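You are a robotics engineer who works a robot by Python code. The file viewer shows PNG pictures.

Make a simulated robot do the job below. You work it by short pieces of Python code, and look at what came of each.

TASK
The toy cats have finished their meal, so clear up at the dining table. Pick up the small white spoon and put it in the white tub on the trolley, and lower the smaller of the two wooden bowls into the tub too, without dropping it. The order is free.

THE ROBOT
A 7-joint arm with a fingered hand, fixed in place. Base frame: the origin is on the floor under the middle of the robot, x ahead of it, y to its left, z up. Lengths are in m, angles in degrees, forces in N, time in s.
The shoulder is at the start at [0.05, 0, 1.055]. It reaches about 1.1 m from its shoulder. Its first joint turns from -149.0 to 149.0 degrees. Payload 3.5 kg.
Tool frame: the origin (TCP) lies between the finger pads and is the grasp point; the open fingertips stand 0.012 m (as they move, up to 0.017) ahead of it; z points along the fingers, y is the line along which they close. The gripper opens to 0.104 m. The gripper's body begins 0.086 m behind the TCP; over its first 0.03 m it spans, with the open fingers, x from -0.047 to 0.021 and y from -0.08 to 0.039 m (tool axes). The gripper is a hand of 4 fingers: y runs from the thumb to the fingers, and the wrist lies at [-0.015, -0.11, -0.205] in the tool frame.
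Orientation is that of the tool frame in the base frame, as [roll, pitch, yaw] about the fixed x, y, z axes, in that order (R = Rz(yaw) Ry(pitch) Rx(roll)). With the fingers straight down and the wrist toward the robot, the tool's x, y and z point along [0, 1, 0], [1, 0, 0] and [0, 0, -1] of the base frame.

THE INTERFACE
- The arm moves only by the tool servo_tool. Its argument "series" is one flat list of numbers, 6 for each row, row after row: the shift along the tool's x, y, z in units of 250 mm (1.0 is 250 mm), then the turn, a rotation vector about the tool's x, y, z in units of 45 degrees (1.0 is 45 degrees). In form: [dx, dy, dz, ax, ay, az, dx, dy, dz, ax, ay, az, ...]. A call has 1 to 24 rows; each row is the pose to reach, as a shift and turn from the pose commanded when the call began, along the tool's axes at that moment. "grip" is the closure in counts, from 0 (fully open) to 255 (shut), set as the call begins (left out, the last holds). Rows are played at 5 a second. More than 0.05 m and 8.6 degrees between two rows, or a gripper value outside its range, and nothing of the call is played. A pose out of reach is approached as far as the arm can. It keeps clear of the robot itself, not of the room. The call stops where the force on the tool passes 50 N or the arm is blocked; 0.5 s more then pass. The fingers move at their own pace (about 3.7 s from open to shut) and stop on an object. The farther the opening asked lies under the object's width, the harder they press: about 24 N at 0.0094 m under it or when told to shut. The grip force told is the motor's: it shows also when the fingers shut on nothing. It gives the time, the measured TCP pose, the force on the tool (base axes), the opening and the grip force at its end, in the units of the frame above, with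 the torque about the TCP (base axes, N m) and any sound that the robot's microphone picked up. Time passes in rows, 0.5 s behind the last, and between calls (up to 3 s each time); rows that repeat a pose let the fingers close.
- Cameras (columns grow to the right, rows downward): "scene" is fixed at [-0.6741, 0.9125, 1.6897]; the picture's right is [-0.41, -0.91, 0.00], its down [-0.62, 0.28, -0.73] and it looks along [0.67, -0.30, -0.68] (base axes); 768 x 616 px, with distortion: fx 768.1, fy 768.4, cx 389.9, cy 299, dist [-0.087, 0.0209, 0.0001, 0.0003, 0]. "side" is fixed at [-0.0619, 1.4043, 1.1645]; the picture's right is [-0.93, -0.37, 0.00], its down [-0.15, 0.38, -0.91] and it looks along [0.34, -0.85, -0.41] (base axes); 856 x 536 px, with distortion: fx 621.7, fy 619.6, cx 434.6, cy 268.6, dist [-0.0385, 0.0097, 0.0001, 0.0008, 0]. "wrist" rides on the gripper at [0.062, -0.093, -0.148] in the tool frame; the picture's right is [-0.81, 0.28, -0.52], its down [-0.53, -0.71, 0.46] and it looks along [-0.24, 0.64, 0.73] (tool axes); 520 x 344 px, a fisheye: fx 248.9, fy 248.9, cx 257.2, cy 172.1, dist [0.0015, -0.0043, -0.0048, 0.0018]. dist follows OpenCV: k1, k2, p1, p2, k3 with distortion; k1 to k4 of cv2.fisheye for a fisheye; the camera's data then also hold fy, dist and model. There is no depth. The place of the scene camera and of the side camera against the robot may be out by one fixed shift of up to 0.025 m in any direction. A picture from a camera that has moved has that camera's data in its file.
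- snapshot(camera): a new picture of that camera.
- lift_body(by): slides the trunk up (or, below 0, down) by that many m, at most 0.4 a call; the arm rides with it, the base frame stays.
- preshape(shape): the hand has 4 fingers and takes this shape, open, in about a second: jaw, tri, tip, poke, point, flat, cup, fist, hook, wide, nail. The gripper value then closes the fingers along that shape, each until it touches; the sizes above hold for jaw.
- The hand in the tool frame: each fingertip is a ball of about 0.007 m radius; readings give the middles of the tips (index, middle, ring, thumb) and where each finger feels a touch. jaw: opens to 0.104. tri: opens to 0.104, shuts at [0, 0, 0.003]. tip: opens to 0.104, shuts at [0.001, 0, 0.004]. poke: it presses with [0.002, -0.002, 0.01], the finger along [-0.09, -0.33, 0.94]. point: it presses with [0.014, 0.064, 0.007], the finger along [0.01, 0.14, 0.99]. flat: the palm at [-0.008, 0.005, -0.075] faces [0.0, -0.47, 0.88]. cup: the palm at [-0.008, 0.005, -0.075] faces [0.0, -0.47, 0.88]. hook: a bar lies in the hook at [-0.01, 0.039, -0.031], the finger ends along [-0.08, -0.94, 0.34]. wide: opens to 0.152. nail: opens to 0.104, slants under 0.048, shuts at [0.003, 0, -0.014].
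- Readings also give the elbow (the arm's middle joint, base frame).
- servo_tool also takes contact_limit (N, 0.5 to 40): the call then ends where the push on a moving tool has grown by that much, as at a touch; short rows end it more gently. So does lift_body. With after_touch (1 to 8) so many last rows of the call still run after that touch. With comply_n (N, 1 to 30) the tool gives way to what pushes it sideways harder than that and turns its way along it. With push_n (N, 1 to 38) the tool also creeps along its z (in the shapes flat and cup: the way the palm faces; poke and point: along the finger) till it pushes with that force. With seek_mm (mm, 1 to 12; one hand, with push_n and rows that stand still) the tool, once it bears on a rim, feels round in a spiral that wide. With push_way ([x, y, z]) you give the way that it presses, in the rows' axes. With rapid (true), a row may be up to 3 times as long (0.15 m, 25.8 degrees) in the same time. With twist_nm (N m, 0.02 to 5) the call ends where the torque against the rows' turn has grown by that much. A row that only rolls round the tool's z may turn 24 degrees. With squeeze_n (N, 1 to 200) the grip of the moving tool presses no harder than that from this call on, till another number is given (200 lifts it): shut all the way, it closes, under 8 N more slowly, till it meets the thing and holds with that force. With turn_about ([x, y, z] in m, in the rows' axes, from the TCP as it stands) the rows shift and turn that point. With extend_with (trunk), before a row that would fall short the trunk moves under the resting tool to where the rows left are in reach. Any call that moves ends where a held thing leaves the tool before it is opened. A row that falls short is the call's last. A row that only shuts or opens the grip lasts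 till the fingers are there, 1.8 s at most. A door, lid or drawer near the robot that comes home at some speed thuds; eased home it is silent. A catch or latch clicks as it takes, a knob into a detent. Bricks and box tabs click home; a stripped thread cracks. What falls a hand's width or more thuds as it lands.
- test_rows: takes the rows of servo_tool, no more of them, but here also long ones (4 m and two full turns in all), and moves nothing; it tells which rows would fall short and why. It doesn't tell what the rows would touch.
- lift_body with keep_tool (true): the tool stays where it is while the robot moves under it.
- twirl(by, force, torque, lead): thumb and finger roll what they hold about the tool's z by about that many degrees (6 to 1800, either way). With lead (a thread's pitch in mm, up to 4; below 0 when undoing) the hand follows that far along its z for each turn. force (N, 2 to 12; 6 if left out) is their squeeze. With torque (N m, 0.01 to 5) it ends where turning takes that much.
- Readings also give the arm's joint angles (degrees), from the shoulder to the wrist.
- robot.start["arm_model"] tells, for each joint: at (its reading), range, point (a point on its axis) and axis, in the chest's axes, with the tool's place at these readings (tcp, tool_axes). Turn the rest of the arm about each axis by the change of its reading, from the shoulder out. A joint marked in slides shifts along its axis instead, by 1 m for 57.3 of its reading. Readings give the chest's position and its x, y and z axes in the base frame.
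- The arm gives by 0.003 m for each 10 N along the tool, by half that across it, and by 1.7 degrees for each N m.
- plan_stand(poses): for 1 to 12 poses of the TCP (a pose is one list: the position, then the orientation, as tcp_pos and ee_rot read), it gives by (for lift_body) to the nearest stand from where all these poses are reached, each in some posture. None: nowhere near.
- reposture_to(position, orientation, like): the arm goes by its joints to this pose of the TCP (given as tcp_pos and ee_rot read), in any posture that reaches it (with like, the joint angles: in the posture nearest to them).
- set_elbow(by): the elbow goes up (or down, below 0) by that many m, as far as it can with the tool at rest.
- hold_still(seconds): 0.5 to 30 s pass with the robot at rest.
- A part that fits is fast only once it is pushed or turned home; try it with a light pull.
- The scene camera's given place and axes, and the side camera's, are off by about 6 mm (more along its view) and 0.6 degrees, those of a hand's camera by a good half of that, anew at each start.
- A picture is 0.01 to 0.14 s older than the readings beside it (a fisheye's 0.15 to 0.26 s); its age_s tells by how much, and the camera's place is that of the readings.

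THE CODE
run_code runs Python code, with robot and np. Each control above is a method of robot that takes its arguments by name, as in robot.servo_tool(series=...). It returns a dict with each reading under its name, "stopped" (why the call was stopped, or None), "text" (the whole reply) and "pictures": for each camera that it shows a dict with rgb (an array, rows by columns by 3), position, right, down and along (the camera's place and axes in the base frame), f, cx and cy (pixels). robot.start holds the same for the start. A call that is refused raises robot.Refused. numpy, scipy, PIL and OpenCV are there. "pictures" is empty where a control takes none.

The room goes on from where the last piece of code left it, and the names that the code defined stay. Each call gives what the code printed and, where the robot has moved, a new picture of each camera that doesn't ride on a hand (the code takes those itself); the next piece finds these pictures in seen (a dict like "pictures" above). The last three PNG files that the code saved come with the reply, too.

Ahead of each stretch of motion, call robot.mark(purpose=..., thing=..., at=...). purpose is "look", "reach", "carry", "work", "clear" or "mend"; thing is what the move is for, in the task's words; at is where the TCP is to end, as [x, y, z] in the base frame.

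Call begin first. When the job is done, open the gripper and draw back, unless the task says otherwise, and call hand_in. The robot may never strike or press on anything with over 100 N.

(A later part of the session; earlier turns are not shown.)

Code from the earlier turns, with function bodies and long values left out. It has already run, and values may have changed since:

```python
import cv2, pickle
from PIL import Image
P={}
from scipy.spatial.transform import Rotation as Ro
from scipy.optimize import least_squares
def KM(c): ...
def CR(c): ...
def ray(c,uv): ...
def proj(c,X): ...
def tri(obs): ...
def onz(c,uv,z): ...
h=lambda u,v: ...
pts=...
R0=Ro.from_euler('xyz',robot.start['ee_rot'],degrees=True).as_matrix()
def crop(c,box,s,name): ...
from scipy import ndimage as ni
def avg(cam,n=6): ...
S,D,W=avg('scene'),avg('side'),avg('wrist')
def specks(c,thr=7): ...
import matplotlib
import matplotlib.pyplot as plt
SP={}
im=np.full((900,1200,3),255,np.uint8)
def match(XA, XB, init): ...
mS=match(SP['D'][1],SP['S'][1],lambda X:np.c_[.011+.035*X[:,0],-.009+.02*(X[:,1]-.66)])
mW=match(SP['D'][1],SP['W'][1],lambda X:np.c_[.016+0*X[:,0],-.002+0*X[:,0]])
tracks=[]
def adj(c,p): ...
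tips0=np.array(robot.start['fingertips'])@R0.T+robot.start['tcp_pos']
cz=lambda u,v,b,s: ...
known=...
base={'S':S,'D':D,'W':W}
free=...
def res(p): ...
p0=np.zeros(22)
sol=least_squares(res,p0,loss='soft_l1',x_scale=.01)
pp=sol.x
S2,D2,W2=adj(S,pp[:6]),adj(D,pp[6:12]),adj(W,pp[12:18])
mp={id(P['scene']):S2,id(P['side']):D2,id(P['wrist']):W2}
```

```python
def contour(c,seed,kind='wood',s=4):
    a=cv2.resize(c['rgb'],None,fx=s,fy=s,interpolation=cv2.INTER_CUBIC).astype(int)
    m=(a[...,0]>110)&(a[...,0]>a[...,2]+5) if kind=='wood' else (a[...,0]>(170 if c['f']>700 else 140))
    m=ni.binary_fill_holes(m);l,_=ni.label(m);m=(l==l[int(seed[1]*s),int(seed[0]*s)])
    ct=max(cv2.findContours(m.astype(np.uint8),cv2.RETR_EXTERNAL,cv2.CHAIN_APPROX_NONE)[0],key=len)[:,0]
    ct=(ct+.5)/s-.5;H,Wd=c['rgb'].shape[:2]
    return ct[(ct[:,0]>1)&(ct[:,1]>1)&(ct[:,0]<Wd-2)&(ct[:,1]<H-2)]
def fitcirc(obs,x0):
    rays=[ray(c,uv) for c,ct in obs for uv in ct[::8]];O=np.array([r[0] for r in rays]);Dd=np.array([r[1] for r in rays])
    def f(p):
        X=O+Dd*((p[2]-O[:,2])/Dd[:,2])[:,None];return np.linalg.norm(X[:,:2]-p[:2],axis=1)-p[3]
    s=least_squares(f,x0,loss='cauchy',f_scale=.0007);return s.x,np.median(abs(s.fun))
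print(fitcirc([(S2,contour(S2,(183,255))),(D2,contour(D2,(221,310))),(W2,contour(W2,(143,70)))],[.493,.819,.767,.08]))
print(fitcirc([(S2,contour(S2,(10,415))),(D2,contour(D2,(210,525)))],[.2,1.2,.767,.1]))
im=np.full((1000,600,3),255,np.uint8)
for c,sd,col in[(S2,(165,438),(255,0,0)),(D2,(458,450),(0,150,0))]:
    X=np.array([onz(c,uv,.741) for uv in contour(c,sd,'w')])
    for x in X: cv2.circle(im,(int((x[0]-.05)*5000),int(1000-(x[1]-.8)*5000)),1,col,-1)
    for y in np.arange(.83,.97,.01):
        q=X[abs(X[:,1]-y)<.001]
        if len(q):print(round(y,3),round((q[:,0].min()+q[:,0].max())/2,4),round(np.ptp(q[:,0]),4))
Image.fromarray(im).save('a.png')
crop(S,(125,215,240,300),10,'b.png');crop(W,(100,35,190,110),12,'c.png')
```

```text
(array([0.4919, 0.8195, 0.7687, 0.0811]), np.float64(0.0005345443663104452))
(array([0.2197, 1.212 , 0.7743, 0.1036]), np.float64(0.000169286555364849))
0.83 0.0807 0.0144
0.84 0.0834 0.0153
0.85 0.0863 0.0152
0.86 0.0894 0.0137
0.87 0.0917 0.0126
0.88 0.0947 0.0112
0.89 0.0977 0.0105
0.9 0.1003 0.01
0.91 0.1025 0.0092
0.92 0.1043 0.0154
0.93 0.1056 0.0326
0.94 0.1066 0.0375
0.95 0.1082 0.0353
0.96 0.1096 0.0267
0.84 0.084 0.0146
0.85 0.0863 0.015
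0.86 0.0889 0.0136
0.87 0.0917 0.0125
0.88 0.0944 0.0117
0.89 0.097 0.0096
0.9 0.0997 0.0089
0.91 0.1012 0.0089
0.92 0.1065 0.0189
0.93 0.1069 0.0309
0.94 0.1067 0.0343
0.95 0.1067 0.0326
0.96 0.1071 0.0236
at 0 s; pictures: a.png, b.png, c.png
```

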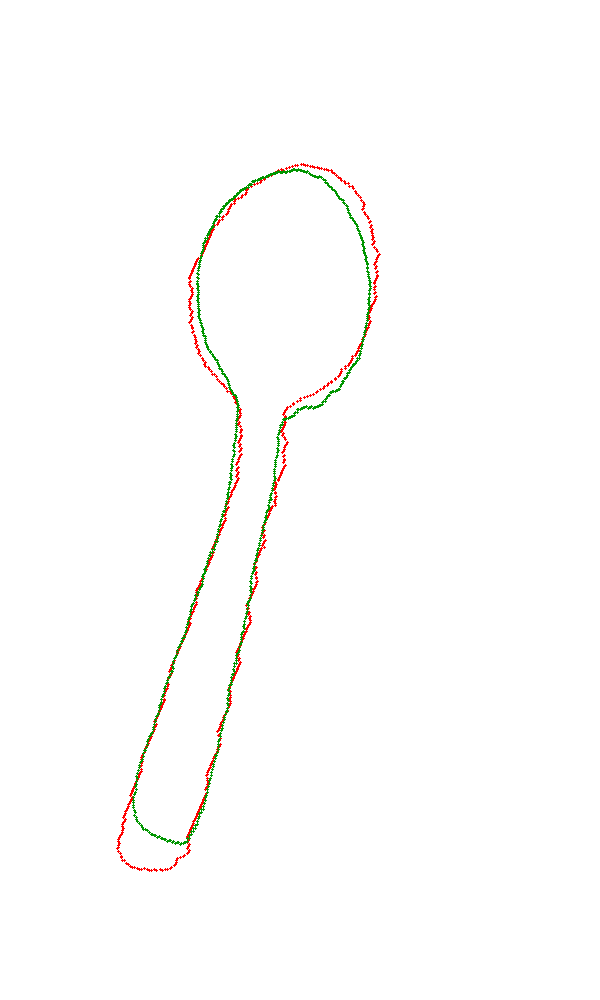

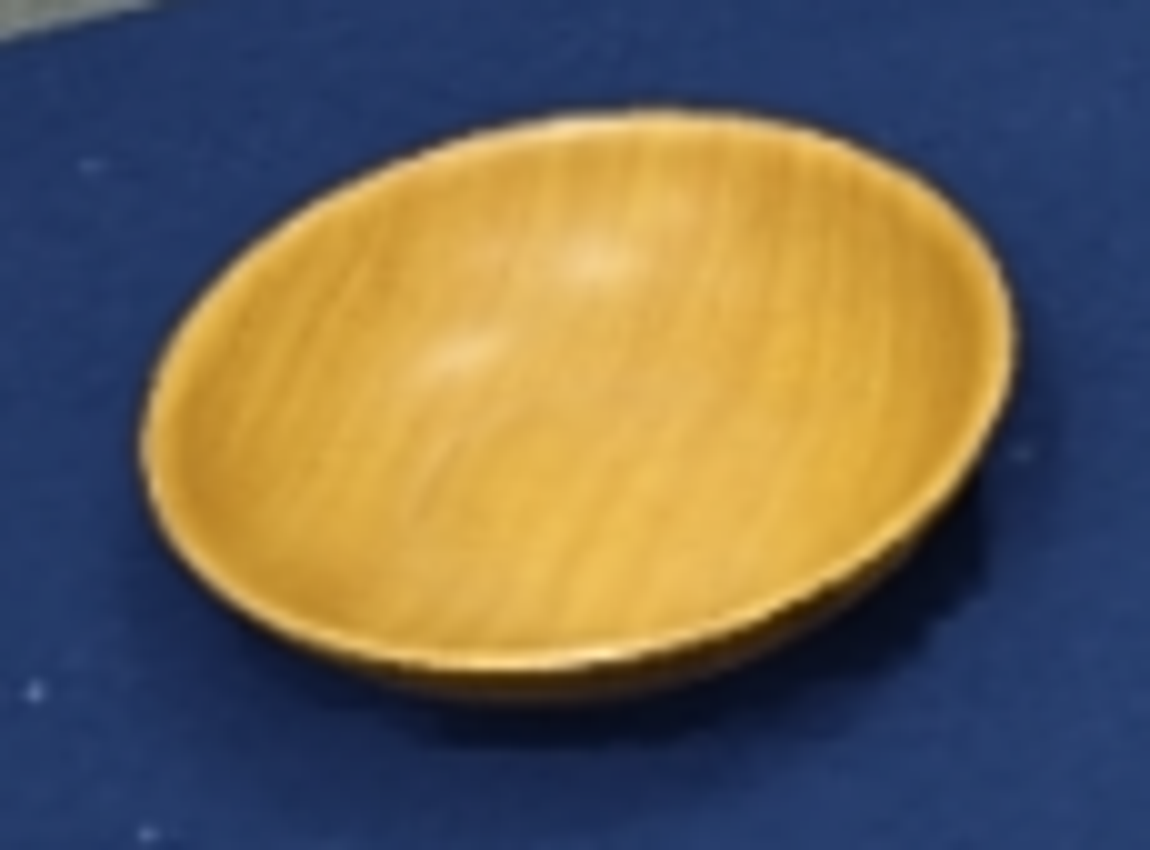

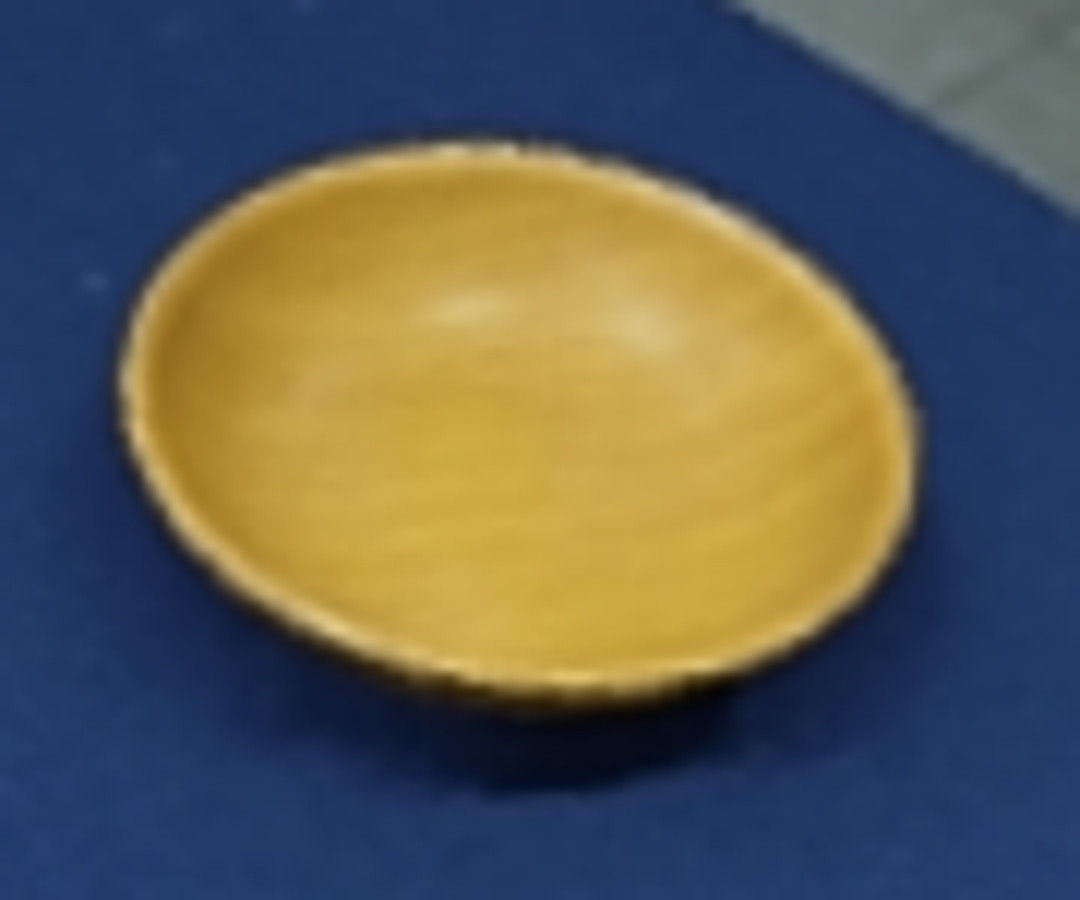

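```python
from scipy.spatial.transform import Slerp
from scipy.interpolate import CubicSpline, PchipInterpolator
last=robot.start
def pose(r=None):
    r=r or last; return np.array(r['tcp_pos']),Ro.from_euler('xyz',r['ee_rot'],degrees=True)
def ori(ydir,tx=0,ty=0):
    return Ro.from_euler('xyz',[180,0,90+ydir],degrees=True)*Ro.from_rotvec([tx,0,0],degrees=True)*Ro.from_rotvec([0,ty,0],degrees=True)
def rows(L,frm=None):
    p0,R0=frm or pose();out=[]
    for p,R in L: out+=list(R0.inv().apply(np.array(p)-p0)/.25)+list((R0.inv()*R).as_rotvec(degrees=True)/45)
    return [float(x) for x in out]
def wd(p,R): 
    w=np.array(p)+R.apply([-.015,-.11,-.205]);return w,np.linalg.norm(w-[.05,0,1.055])
cands={'spoon0':([.095,.888,.752],ori(-10)),'spoon6':([.095,.888,.752],ori(-10,0,6)),'spoon8':([.095,.890,.752],ori(-10,0,8)),
'sp place':([.105,.49,.69],ori(0,0,8)),'bowl':([.492,.747,.757],ori(-90,35)),'bowl up':([.492,.72,.83],ori(-90,35)),'bowl place':([.05,.44,.69],ori(-45,35)),'bowl above':([.05,.44,.83],ori(-45,35))}
for k,(p,R) in cands.items():
    print(k,wd(p,R),R.as_matrix().T.round(2).tolist())
    print('   ',robot.test_rows(series=rows([(p,R)]))['text'])
    print('   ',robot.plan_stand(poses=[list(p)+list(R.as_euler('xyz',degrees=True))])['text'])
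```

```text
spoon0 (array([-0.0159,  0.8923,  0.957 ]), np.float64(0.9001125527699828)) [[0.17, 0.98, 0.0], [0.98, -0.17, 0.0], [0.0, -0.0, -1.0]]
    would fall short: row 1 (row 1: joint 3, 4 at its end (1 is at the shoulder); short by 0.03 m and 1.0 degrees; no clear posture reaches the last pose from here; with extend_with the robot looks for a place from which the rows are in reach)
fingertips at the last pose, as now bent (base frame): [[0.155, 0.883, 0.75], [0.153, 0.866, 0.749], [0.15, 0.849, 0.753], [0.039, 0.898, 0.751]]
    by: None
spoon6 (array([-0.0196,  0.8713,  0.9543]), np.float64(0.8798663961864995)) [[0.17, 0.98, 0.1], [0.98, -0.17, 0.0], [0.02, 0.1, -0.99]]
    would fall short: row 1 (row 1: joint 3, 4 at its end (1 is at the shoulder); short by 0.008 m and 0.0 degrees; no clear posture reaches the last pose from here; it does with the tool turned by [25.0, 17.0, 2.0] degrees about the base axes; with extend_with the robot looks for a place from which the rows are in reach)
fingertips at the last pose, as now bent (base frame): [[0.155, 0.883, 0.751], [0.153, 0.867, 0.748], [0.15, 0.849, 0.75], [0.039, 0.898, 0.751]]
    by: None
spoon8 (array([-0.0209,  0.8664,  0.9529]), np.float64(0.8752425724385424)) [[0.17, 0.98, 0.14], [0.98, -0.17, 0.0], [0.02, 0.14, -0.99]]
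    every row is in reach
fingertips at the last pose, as now bent (base frame): [[0.155, 0.885, 0.751], [0.153, 0.869, 0.748], [0.15, 0.852, 0.749], [0.039, 0.9, 0.752]]
    by: None
sp place (array([-0.005 ,  0.4466,  0.8909]), np.float64(0.47897130642133307)) [[0.0, 0.99, 0.14], [1.0, -0.0, 0.0], [0.0, 0.14, -0.99]]
    would fall short: row 1 (row 1: the arm would meet the robot's body; short by 0.032 m and 1.0 degrees; no clear posture reaches the last pose from here; it does with the tool turned by [0.0, 15.0, 2.0] degrees about the base axes; with extend_with the robot looks for a place from which the rows are in reach)
fingertips at the last pose, as now bent (base frame): [[0.164, 0.496, 0.688], [0.165, 0.479, 0.685], [0.165, 0.462, 0.687], [0.047, 0.49, 0.689]]
    by: None
bowl (array([0.477 , 0.7195, 0.988 ]), np.float64(0.8393625699653365)) [[1.0, 0.0, 0.0], [0.0, -0.82, -0.57], [0.0, 0.57, -0.82]]
    every row is in reach
fingertips at the last pose, as now bent (base frame): [[0.5, 0.7, 0.722], [0.483, 0.7, 0.72], [0.466, 0.697, 0.723], [0.494, 0.795, 0.79]]
    by: None
bowl up (array([0.477 , 0.6925, 1.061 ]), np.float64(0.8136056232103557)) [[1.0, 0.0, 0.0], [0.0, -0.82, -0.57], [0.0, 0.57, -0.82]]
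    every row is in reach
fingertips at the last pose, as now bent (base frame): [[0.5, 0.673, 0.795], [0.483, 0.673, 0.793], [0.466, 0.67, 0.796], [0.494, 0.768, 0.863]]
    by: 0.0
bowl place (array([0.0588, 0.41  , 0.921 ]), np.float64(0.43139259679580405)) [[0.71, 0.71, 0.0], [0.58, -0.58, -0.57], [-0.41, 0.41, -0.82]]
    every row is in reach
fingertips at the last pose, as now bent (base frame): [[0.088, 0.411, 0.655], [0.076, 0.399, 0.653], [0.065, 0.385, 0.657], [0.016, 0.474, 0.723]]
    by: 0.0
bowl above (array([0.0588, 0.41  , 1.061 ]), np.float64(0.41010371145848895)) [[0.71, 0.71, 0.0], [0.58, -0.58, -0.57], [-0.41, 0.41, -0.82]]
    every row is in reach
fingertips at the last pose, as now bent (base frame): [[0.088, 0.411, 0.795], [0.076, 0.399, 0.793], [0.066, 0.385, 0.797], [0.016, 0.474, 0.863]]
    by: 0.0
at 0 s; pictures: scene, side
```

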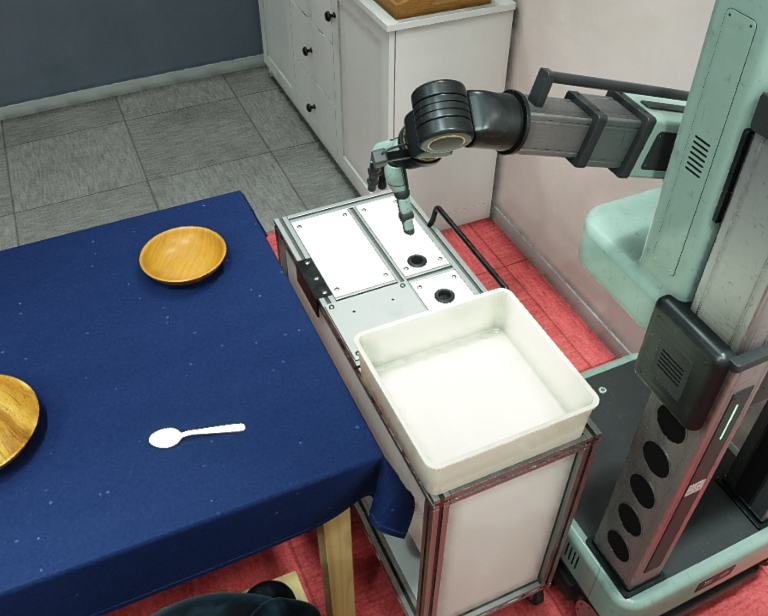

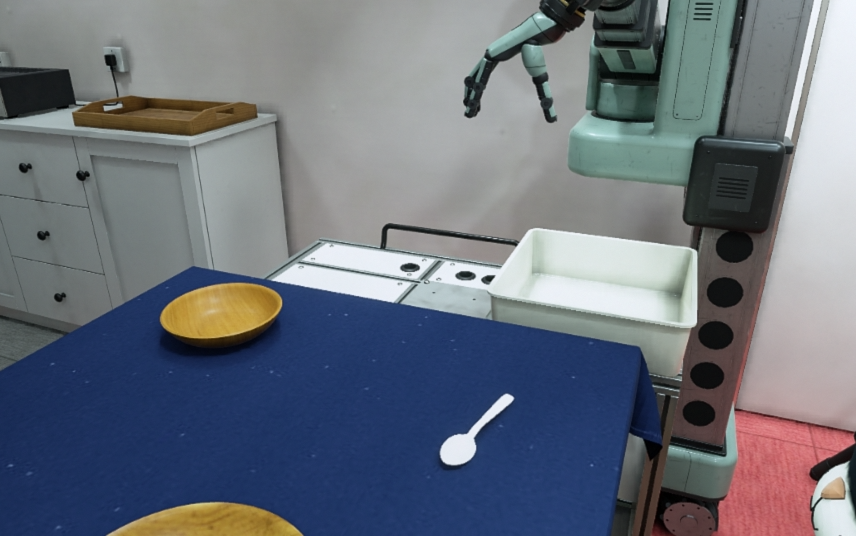

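```python
def T(p,R): 
    print(np.round(p,3),round(wd(p,R)[1],3),robot.test_rows(series=rows([(p,R)]))['text'].split('\n')[0][:110],robot.plan_stand(poses=[list(p)+list(R.as_euler('xyz',degrees=True))])['text'])
for ty in(10,12,15): T([.0955,.892,.748],ori(-10,0,ty))
for yd in(0,-10,-20,-45):
    for p in ([.105,.50,.685],[-.03,.50,.685]): print(yd,end=' ');T(p,ori(yd,0,10))
T([.05,.44,.68],ori(-45,35))
def overlay(c,polys,box,s,name):
    im=np.array(Image.fromarray(c['rgb']).crop(box).resize(((box[2]-box[0])*s,(box[3]-box[1])*s),Image.BICUBIC))
    for X,col in polys:
        for u in proj(c,X): cv2.circle(im,(int((u[0]+.5-box[0])*s),int((u[1]+.5-box[1])*s)),2,col,-1)
    Image.fromarray(im).save(name)
def rect(x0,x1,y0,y1,z):
    t=np.linspace(0,1,15)[:,None];c=np.array([[x0,y0,z],[x1,y0,z],[x1,y1,z],[x0,y1,z]]);return np.vstack([c[i]+(c[(i+1)%4]-c[i])*t for i in range(4)])
pl=[(rect(-.118,.185,.305,.61,.752),(255,0,0)),(rect(-.10,.167,.323,.592,.665),(0,0,255))]
overlay(S2,pl,(330,270,620,520),4,'a.png');overlay(D2,pl,(470,210,720,400),4,'b.png')
```

```text
[0.096 0.892 0.748] 0.871 every row is in reach by: None
[0.096 0.892 0.748] 0.865 every row is in reach by: None
[0.096 0.892 0.748] 0.855 every row is in reach by: None
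0 [0.105 0.5   0.685] 0.484 would fall short: row 1 (row 1: the arm would meet the robot's body; short by 0.031 m and 1.0 degrees; no clea by: None
0 [-0.03   0.5    0.685] 0.517 would fall short: row 1 (row 1: the arm would meet the robot's body; short by 0.258 m and 6.0 degrees; no clea by: None
-10 [0.105 0.5   0.685] 0.503 would fall short: row 1 (row 1: the arm would meet the robot's body; short by 0.047 m and 2.0 degrees; no clea by: None
-10 [-0.03   0.5    0.685] 0.537 would fall short: row 1 (row 1: the arm would meet the robot's body; short by 0.261 m and 10.0 degrees; no cle by: None
-20 [0.105 0.5   0.685] 0.523 would fall short: row 1 (row 1: the arm would meet the robot's body; short by 0.053 m and 3.0 degrees; no clea by: None
-20 [-0.03   0.5    0.685] 0.557 would fall short: row 1 (row 1: the arm would meet the robot's body; short by 0.263 m and 15.0 degrees; no cle by: None
-45 [0.105 0.5   0.685] 0.571 would fall short: row 1 (row 1: the arm would meet the robot's body; short by 0.009 m and 1.0 degrees; no clea by: None
-45 [-0.03   0.5    0.685] 0.6 would fall short: row 1 (row 1: the arm would meet the robot's body; short by 0.263 m and 32.0 degrees; no cle by: None
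[0.05 0.44 0.68] 0.435 every row is in reach by: 0.0
at 0 s; pictures: scene, side, a.png, b.png
```

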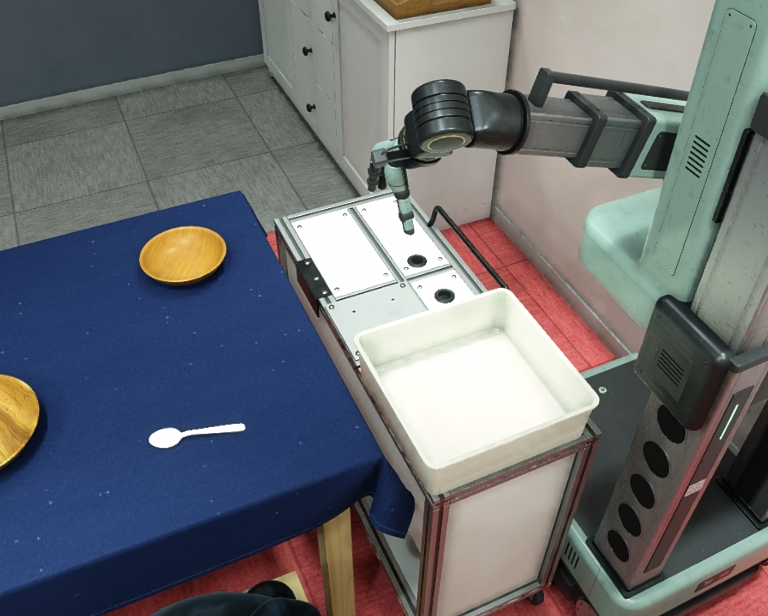

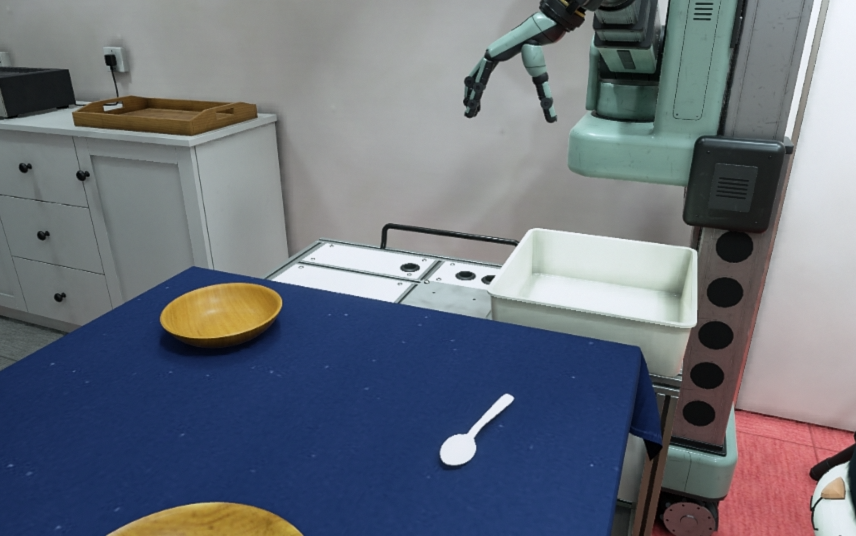

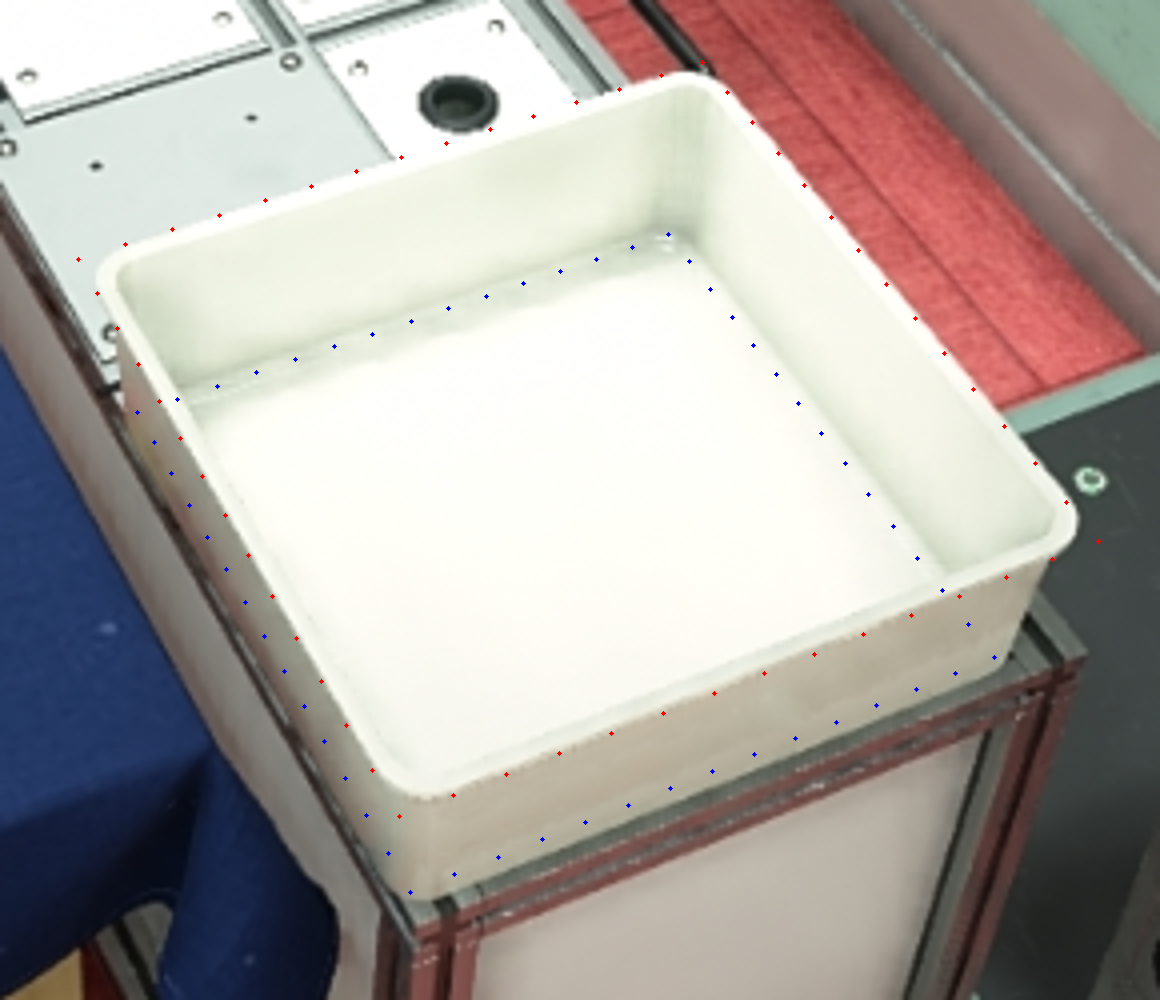

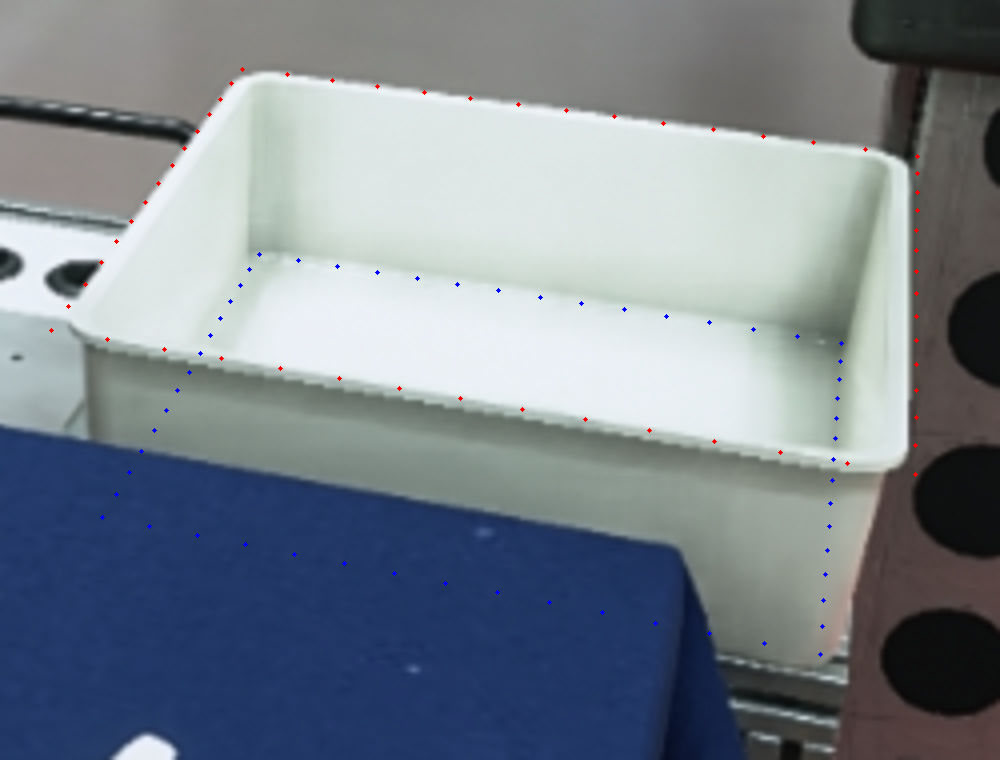

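```python
def T(p,R): 
    w,d=wd(p,R)
    print(np.round(p,3),round(d,3),round(np.degrees(np.arctan2(w[1],w[0]-.05)),1),robot.test_rows(series=rows([(p,R)]))['text'].split('\n')[0][:100],robot.plan_stand(poses=[list(p)+list(R.as_euler('xyz',degrees=True))])['text'])
for x in (.11,.10,.09,.085,.08,.07): T([x,.892,.748],ori(-10,0,10))
for tx in (2,4): T([.0955,.892,.748],ori(-10,tx,10))
for yd,p in [(0,[.12,.49,.682]),(-10,[.12,.49,.682]),(-60,[.085,.41,.682]),(-75,[.07,.39,.682]),(-90,[.06,.385,.682]),(-90,[.06,.53,.682]),(-75,[.07,.525,.682]),(-60,[.085,.52,.682])]: print(yd,end=' ');T(p,ori(yd,2,10))
```

```text
[0.11  0.892 0.748] 0.87 93.8 every row is in reach by: None
[0.1   0.892 0.748] 0.871 94.5 every row is in reach by: None
[0.09  0.892 0.748] 0.872 95.1 every row is in reach by: None
[0.085 0.892 0.748] 0.872 95.4 every row is in reach by: None
[0.08  0.892 0.748] 0.873 95.8 every row is in reach by: None
[0.07  0.892 0.748] 0.874 96.4 would fall short: row 1 (row 1: the arm would meet the robot's body; short by 0.035 m and 1.0 degree by: None
[0.096 0.892 0.748] 0.869 94.3 every row is in reach by: None
[0.096 0.892 0.748] 0.867 93.8 every row is in reach by: None
0 [0.12  0.49  0.682] 0.473 94.3 every row is in reach by: 0.0
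-10 [0.12  0.49  0.682] 0.49 95.0 every row is in reach by: 0.0
-60 [0.085 0.41  0.682] 0.507 97.2 would fall short: row 1 (row 1: the arm would meet the robot's body; short by 0.073 m and 13.0 degre by: None
-75 [0.07  0.39  0.682] 0.509 96.6 would fall short: row 1 (row 1: the arm would meet the robot's body; short by 0.072 m and 14.0 degre by: None
-90 [0.06  0.385 0.682] 0.518 94.7 would fall short: row 1 (row 1: joint 7 at its end (1 is at the shoulder); short by 0.058 m and 14.0 by: 0.0
-90 [0.06  0.53  0.682] 0.657 93.6 would fall short: row 1 (row 1: joint 6, 7 at its end (1 is at the shoulder); short by 0.048 m and 1 by: 0.0
-75 [0.07  0.525 0.682] 0.637 95.2 every row is in reach by: None
-60 [0.085 0.52  0.682] 0.611 95.9 every row is in reach by: 0.0
at 0 s; pictures: scene, side
```

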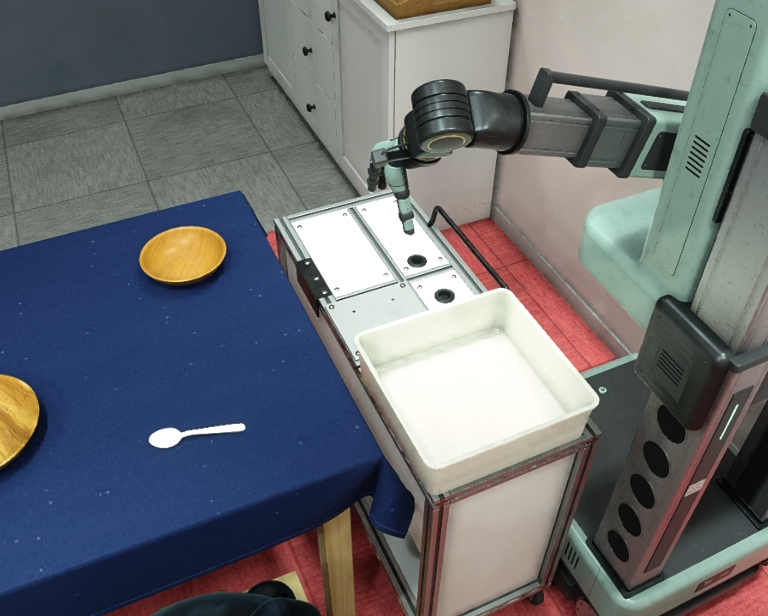

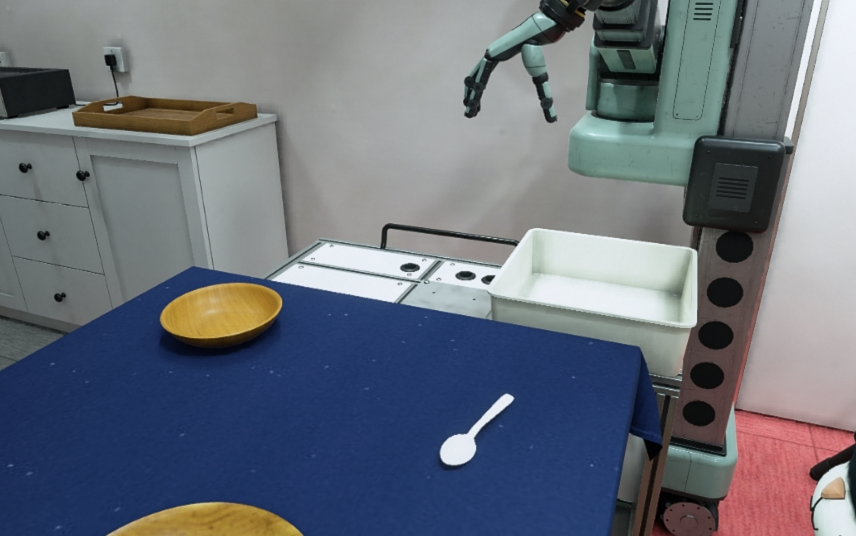

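```python
def path(way,n=None,vmax=.04,wmax=7.):
    p0,R0=pose();Ps=np.array([p0]+[w[0] for w in way],float);Rs=Ro.concatenate([R0]+[w[1] for w in way])
    seg=np.maximum(np.linalg.norm(np.diff(Ps,axis=0),axis=1)/vmax,np.degrees((Rs[:-1].inv()*Rs[1:]).magnitude())/wmax)
    s=np.r_[0,np.cumsum(seg)];s/=s[-1];f=PchipInterpolator(s,Ps);g=Slerp(s,Rs)
    for N in ([n] if n else range(3,25)):
        t=(np.arange(N)+.5)/N;v=np.sin(np.pi/2*np.minimum(1,np.minimum(t,1-t)/.25));u=np.clip(np.cumsum(v)/v.sum(),0,1)
        Q=np.vstack([p0,f(u)]);G=g(np.r_[0,u])
        if np.linalg.norm(np.diff(Q,axis=0),axis=1).max()<=vmax and np.degrees((G[:-1].inv()*G[1:]).magnitude()).max()<=wmax:break
    return [(f(x),g(x)) for x in u]
def run(L,**k):
    global last
    last=robot.servo_tool(series=rows(L),**k);print(last['text']);return last
def tips(r=None):
    r=r or last;p,R=pose(r);return R.apply(np.array(r['fingertips']))+p
Rs_=ori(-10,1,10)
robot.mark(purpose='reach',thing='small white spoon',at=[.095,.886,.79])
last=robot.preshape(shape='nail');print(last['fingertips'])
L=path([([.105,.85,.85],Rs_),([.095,.886,.79],Rs_)])
t=robot.test_rows(series=rows(L))['text'];print(len(L),t)
if 'every row' in t: run(L,grip=198)
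print(tips())
S3,D3,W3=avg('scene',3),avg('side',3),avg('wrist',3)
crop(W3,(0,0,520,344),2,'a.png');crop(D3,(380,280,600,490),5,'b.png');crop(S3,(110,310,280,480),6,'c.png')
```

```text
[[0.0004, 0.0578, 0.0024], [-0.0089, -0.0043, -0.0419], [-0.025, -0.0067, -0.0501], [0.0005, -0.0592, 0.002]]
15 every row is in reach
fingertips at the last pose, as now bent (base frame): [[0.154, 0.875, 0.787], [0.09, 0.869, 0.831], [0.085, 0.853, 0.836], [0.038, 0.896, 0.791]]
time: 5.0
tcp_pos: [0.0973, 0.885, 0.7919]
ee_rot: [-178.9, -9.8, 79.9]
contact_force: [0.3, 0.6, 0.1]
ft_torque: [-0.03, -0.01, 0.02]
finger_gap: 0.0235
gripper_force: 0.0
shape: nail
fingertips: [[0.002, 0.0191, -0.0139], [-0.0088, -0.0048, -0.0469], [-0.0244, -0.0078, -0.0545], [0.0022, -0.0198, -0.0138]]
joint angles: [-94.4, 86.0, 12.6, 13.6, -37.0, -87.5, 109.9]
elbow: [-0.0067, 0.7509, 1.003]
joints allow a turn about the tool's z of: [0.0, -180.0]
trunk travel left (down, up): [-0.54, 0.17]
chest position: [-0.0014, 0.0016, 1.0538]
chest axes: [[1.0, 0.0, 0.0011], [0.0, 1.0, -0.0017], [-0.0011, 0.0017, 1.0]]
[[0.1163 0.8813 0.8056]
 [0.0905 0.8693 0.8367]
 [0.0848 0.8534 0.8416]
 [0.078  0.8882 0.8062]]
at 5 s; pictures: scene, side, a.png, b.png, c.png
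```

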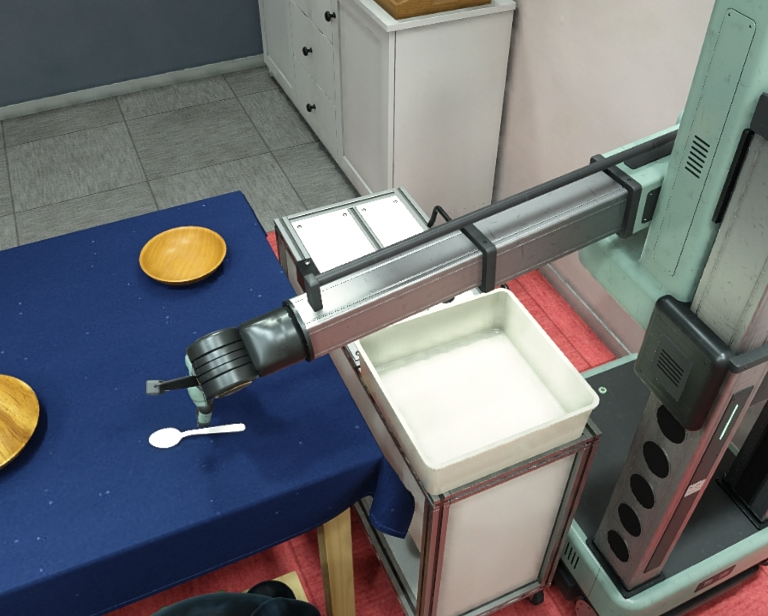

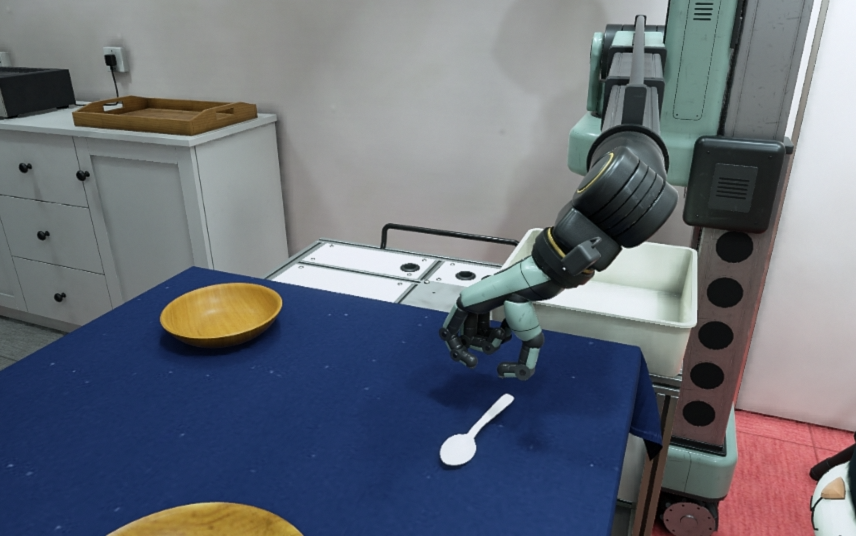

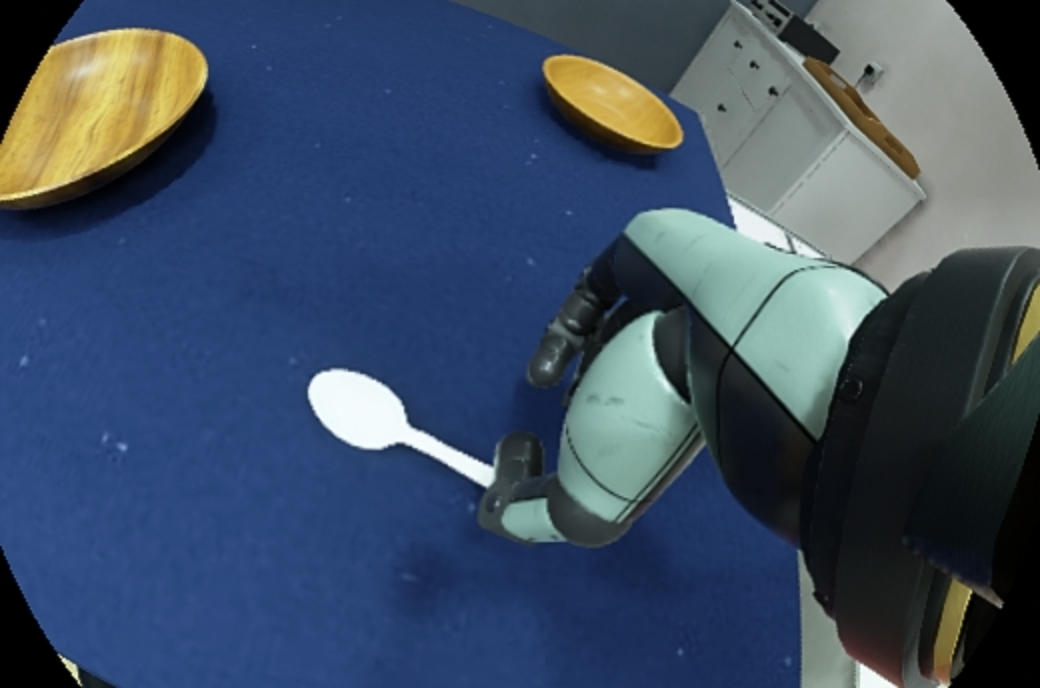

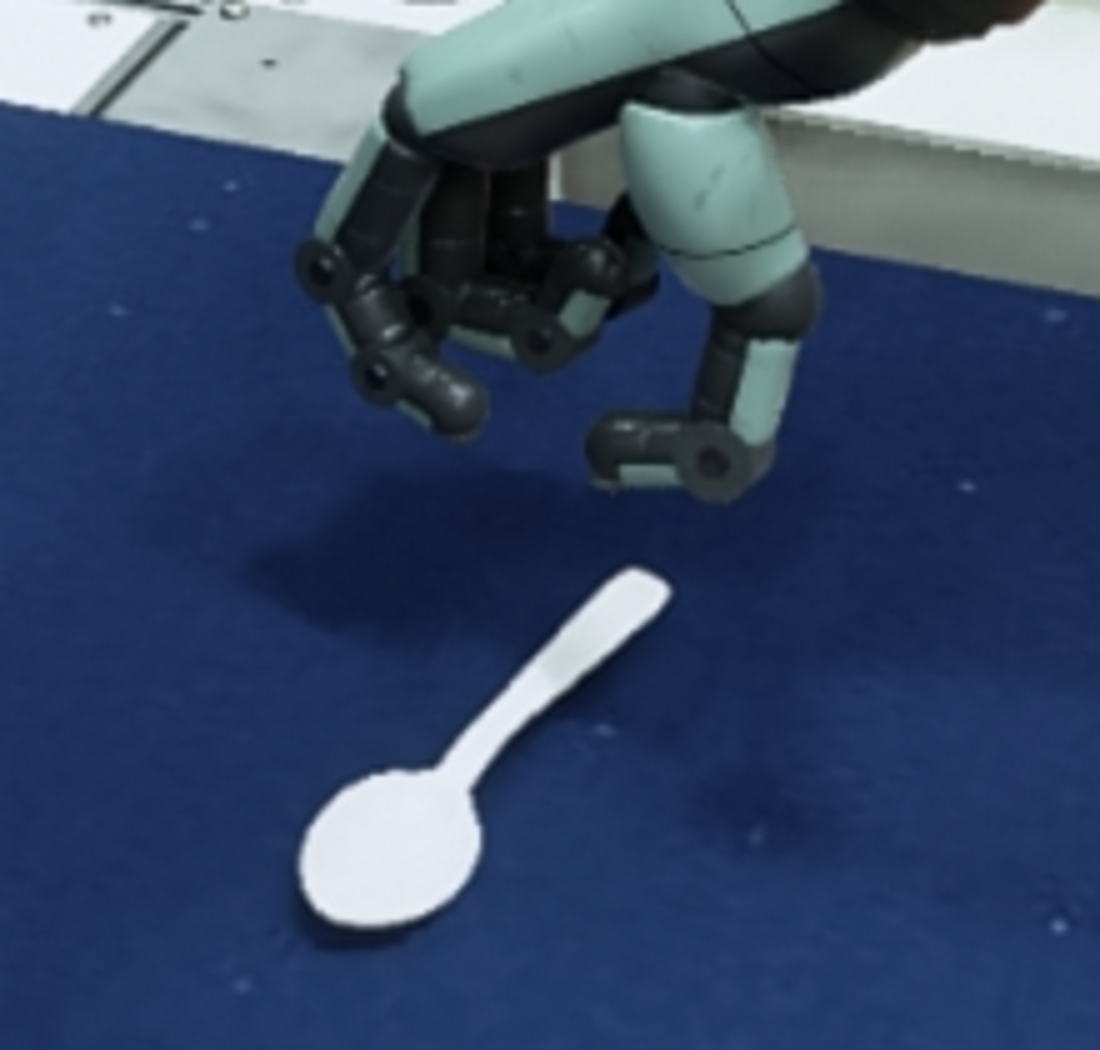

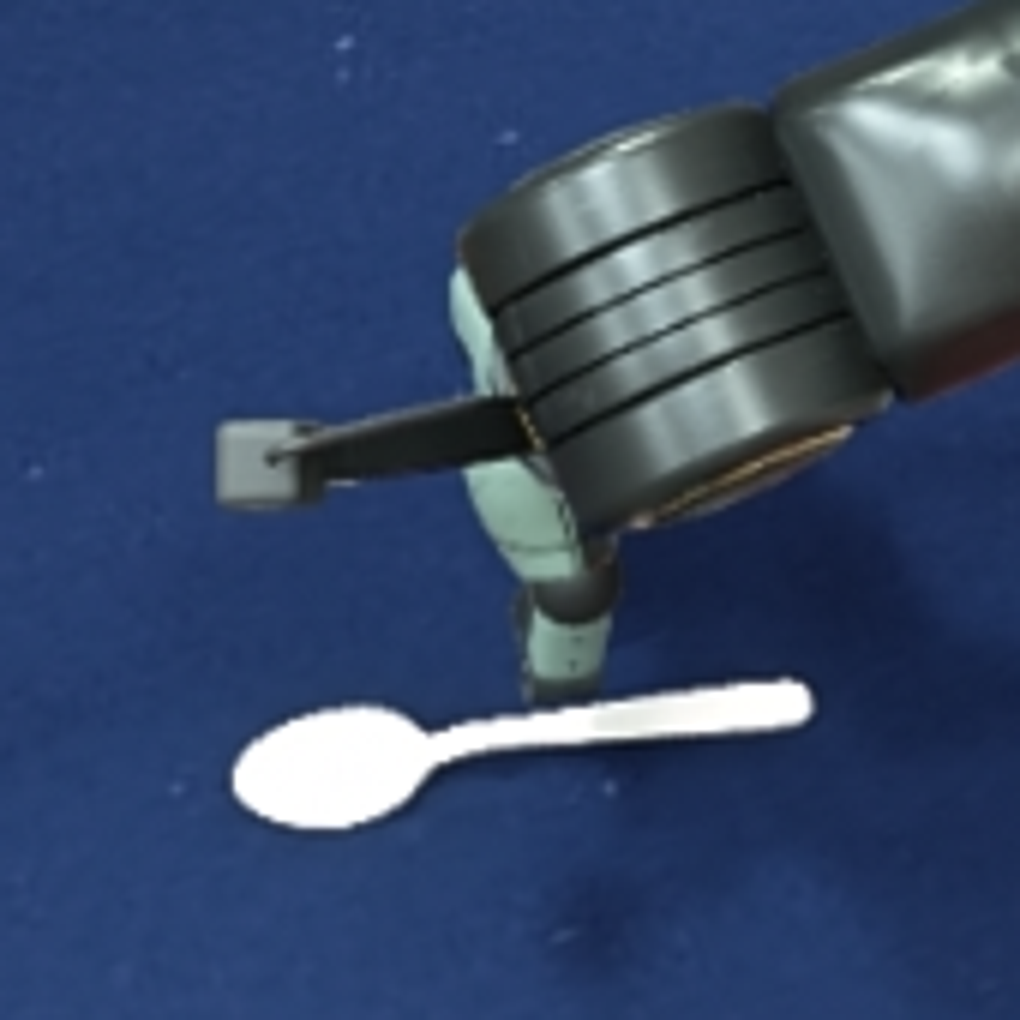

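```python
p1,R1=pose();tips1=tips();Rst=Ro.from_matrix(R0)
def wadj(c,R,p):
    d=R*Rst.inv();return adj(c,np.r_[d.apply(p[:3]),d.apply(p[3:6])])
W3a=wadj(W3,R1,pp[12:18])
s3=specks(W3,4);X3=np.array([onz(W3a,q[:2],pp[18]) for q in s3])
cnt=0
for t in tracks:
    X=onz(D2,t['D'],pp[18]);u=proj(W3a,X)[0];d=np.linalg.norm(s3[:,:2]-u,axis=1);j=d.argmin()
    if d[j]<4: t['W3']=s3[j,:2];cnt+=1;print(X,s3[j,:2]-u)
known+=[('D',cz(457,405,(380,280),5),tips1[0]),('D',cz(617,445,(380,280),5),tips1[3]),('W3',h(545,370),tips1[0]),('W3',h(521,452),tips1[3])]
for n,uv,X in known[-4:]:print(np.array(uv),proj(D2 if n=='D' else W3a,X))
WV={'W3':(W3,R1)}
def cams(p):
    C={'S':adj(S,p[:6]),'D':adj(D,p[6:12]),'W':adj(W,p[12:18])}
    for i,(n,(c,R)) in enumerate(WV.items()): C[n]=adj(wadj(c,R,p[12:18]),p[22+6*i:28+6*i])
    return C
def res(p):
    C=cams(p);z=p[18];sh=p[19:22];r=[]
    for t in tracks:
        X=np.mean([onz(C[n],uv,z) for n,uv in t.items()],0)
        for n,uv in t.items(): r+=list((proj(C[n],X)[0]-uv)/.4)
    for t in free:
        X,_=tri([(C[n],uv) for n,uv in t.items()])
        for n,uv in t.items(): r+=list((proj(C[n],X)[0]-uv)/1.)
    for n,uv,X in known: r+=list((proj(C[n],X)[0]-uv)/(2 if n[0]=='W' else 1))
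    r+=list((p[:3]-sh)/.006)+list((p[6:9]-sh)/.006)+list(sh/.012)+list(p[12:15]/.003)
    r+=list(p[3:6]/.008)+list(p[9:12]/.008)+list(p[15:18]/.005)
    r+=list((p[22:].reshape(-1,6)/[.001,.001,.001,.003,.003,.003]).ravel())
    return np.array(r)
sol=least_squares(res,np.r_[pp,np.zeros(6)],loss='soft_l1',x_scale=.01);pq=sol.x;print(pq[:18].reshape(3,6),pq[18:],np.sqrt(np.mean(sol.fun**2)))
C=cams(pq)
cts={'S':contour(S,(165,438),'w'),'D':contour(D,(458,450),'w'),'W3':contour(W3,(178,204),'w')}
for y in np.arange(.87,.965,.01):
    out=[]
    zs=np.arange(.733,.752,.0005)
    M=[]
    for z in zs:
        m=[]
        for n,ct in cts.items():
            if (n,'r') not in globals().setdefault('RC',{}): RC[(n,'r')]=np.array([ray(C[n],uv)[1] for uv in ct])
            Dd=RC[(n,'r')];o=C[n]['position'];X=o+Dd*((z-o[2])/Dd[:,2])[:,None];q=X[abs(X[:,1]-y)<.0007]
            m.append(((q[:,0].min()+q[:,0].max())/2,np.ptp(q[:,0])) if len(q) else (np.nan,np.nan))
        M.append(m)
    M=np.array(M);i=np.nanargmin(np.nanstd(M[:,:,0],axis=1));print(round(y,3),round(zs[i],4),M[i].T.ravel())
```

```text
[0.015  0.6668 0.7327] [-1.9818 -0.6002]
[0.6458 0.9718 0.7327] [-1.8121 -0.6274]
[0.3154 0.8465 0.7327] [-2.3639 -1.1406]
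[0.4005 0.8824 0.7327] [-2.2603 -0.9693]
[0.6054 0.9737 0.7327] [-1.1728 -0.1974]
[0.4904 0.9293 0.7327] [-2.6092 -0.7009]
[0.3734 0.882  0.7327] [-2.4    -0.9819]
[0.4422 0.9179 0.7327] [-1.8165 -0.6229]
[0.3601 0.8853 0.7327] [-2.0402 -1.1429]
[0.0226 0.7571 0.7327] [-2.5169 -0.9647]
[0.5703 0.9848 0.7327] [-2.0554 -0.9134]
[0.2469 0.8705 0.7327] [-2.5269 -1.3491]
[0.2251 0.883  0.7327] [-2.5588 -1.1619]
[0.0795 0.8797 0.7327] [-3.4324 -1.6456]
[0.3912 1.0194 0.7327] [-1.8145 -0.6084]
[0.2434 0.9958 0.7327] [-2.4578 -0.9502]
[0.5188 1.1233 0.7327] [-2.1379 -0.6058]
[0.2871 1.0372 0.7327] [-2.0457 -0.8818]
[0.4908 1.1242 0.7327] [-1.7887 -0.442 ]
[0.1233 0.9812 0.7327] [-2.712  -1.6369]
[0.3723 1.1264 0.7327] [-1.6866 -0.6046]
[0.4043 1.1624 0.7327] [-1.6776 -0.5611]
[471.  360.6] [[469.289  362.5629]]
[503.  368.6] [[502.6972 372.7922]]
[272.25 184.75] [[274.2745 183.6261]]
[260.25 225.75] [[259.7314 227.1771]]
[[ 0.0088  0.0178 -0.0017 -0.0031  0.012  -0.0053]
 [ 0.0095  0.0152 -0.0012  0.0008 -0.     -0.005 ]
 [-0.0042  0.0009  0.0011 -0.0017  0.0054  0.0031]] [ 0.7306  0.0083  0.0153 -0.0013 -0.0003 -0.0002 -0.0006 -0.002   0.0006
 -0.002 ] 0.4057568441842306
0.87 0.741 [0.0901 0.0901    nan 0.0136 0.0132    nan]
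0.88 0.74 [0.0938 0.0937 0.0939 0.0116 0.0115 0.0108]
0.89 0.7405 [0.0959 0.0958 0.0959 0.0097 0.0102 0.0098]
0.9 0.7425 [0.0973 0.0973 0.0973 0.0093 0.009  0.0088]
0.91 0.743 [0.0996 0.0994 0.0996 0.0097 0.0089 0.009 ]
0.92 0.7405 [0.1019 0.1024 0.1025 0.0093 0.0102 0.0099]
0.93 0.7365 [0.1082 0.1086 0.1074 0.0298 0.0313 0.0292]
0.94 0.7375 [0.1081 0.1081 0.108  0.0363 0.0346 0.0347]
0.95 0.739 [0.1078 0.1075 0.1084 0.0366 0.034  0.0342]
0.96 0.741 [0.1082 0.107  0.1092 0.0289 0.0293 0.0273]
at 5 s; pictures: none, as the robot has not moved
```

```python
Rs_=ori(-10,1,12)
g=np.array([.0965,.896,.7385])-Rs_.apply([.0022,-.0003,-.014]);print(g,wd(g,Rs_))
L=path([(g+[0,0,.018],Rs_)],vmax=.015)
L2=[(g+[0,0,dz],Rs_) for dz in (.013,.008,.005,.003,.001,-.001,-.003)]
t=robot.test_rows(series=rows(L+L2))['text'];print(len(L),t)
if 'every row' in t:
    robot.mark(purpose='reach',thing='small white spoon',at=g.tolist())
    run(L+L2,contact_limit=2.5)
print(tips())
D3,W4=avg('side',3),avg('wrist',3)
crop(W4,(170,130,350,290),6,'a.png');crop(D3,(420,360,560,480),8,'b.png')
```

```text
[0.0967 0.8967 0.7243] (array([-0.0182,  0.8588,  0.9236]), np.float64(0.8714745718147446))
4 every row is in reach
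fingertips at the last pose, as now bent (base frame): [[0.115, 0.893, 0.735], [0.089, 0.879, 0.765], [0.083, 0.862, 0.77], [0.076, 0.899, 0.736]]
time: 9.2
tcp_pos: [0.0962, 0.8961, 0.7241]
ee_rot: [-178.9, -12.0, 79.4]
contact_force: [0.5, 0.3, 1.1]
ft_torque: [-0.04, 0.01, 0.01]
finger_gap: 0.0236
gripper_force: 0.0
shape: nail
fingertips: [[0.0025, 0.0196, -0.0146], [-0.0088, -0.0048, -0.0469], [-0.0244, -0.0078, -0.0545], [0.0022, -0.0198, -0.0138]]
joint angles: [-94.6, 81.4, 13.3, 13.6, -38.0, -82.6, 114.6]
elbow: [-0.0094, 0.7575, 0.9367]
joints allow a turn about the tool's z of: [0.0, -180.0]
trunk travel left (down, up): [-0.54, 0.17]
chest position: [-0.0014, 0.0014, 1.0537]
chest axes: [[1.0, 0.0, 0.0012], [0.0, 1.0, -0.0015], [-0.0012, 0.0015, 1.0]]
stopped in row 11: the force on the tool changed by as much as was asked; the commanded pose now lies on the row's line, as far along as the tool got
[[0.1156 0.8919 0.7385]
 [0.089  0.8788 0.7682]
 [0.0831 0.8627 0.7725]
 [0.0769 0.8989 0.7384]]
at 9 s; pictures: scene, side, a.png, b.png
```

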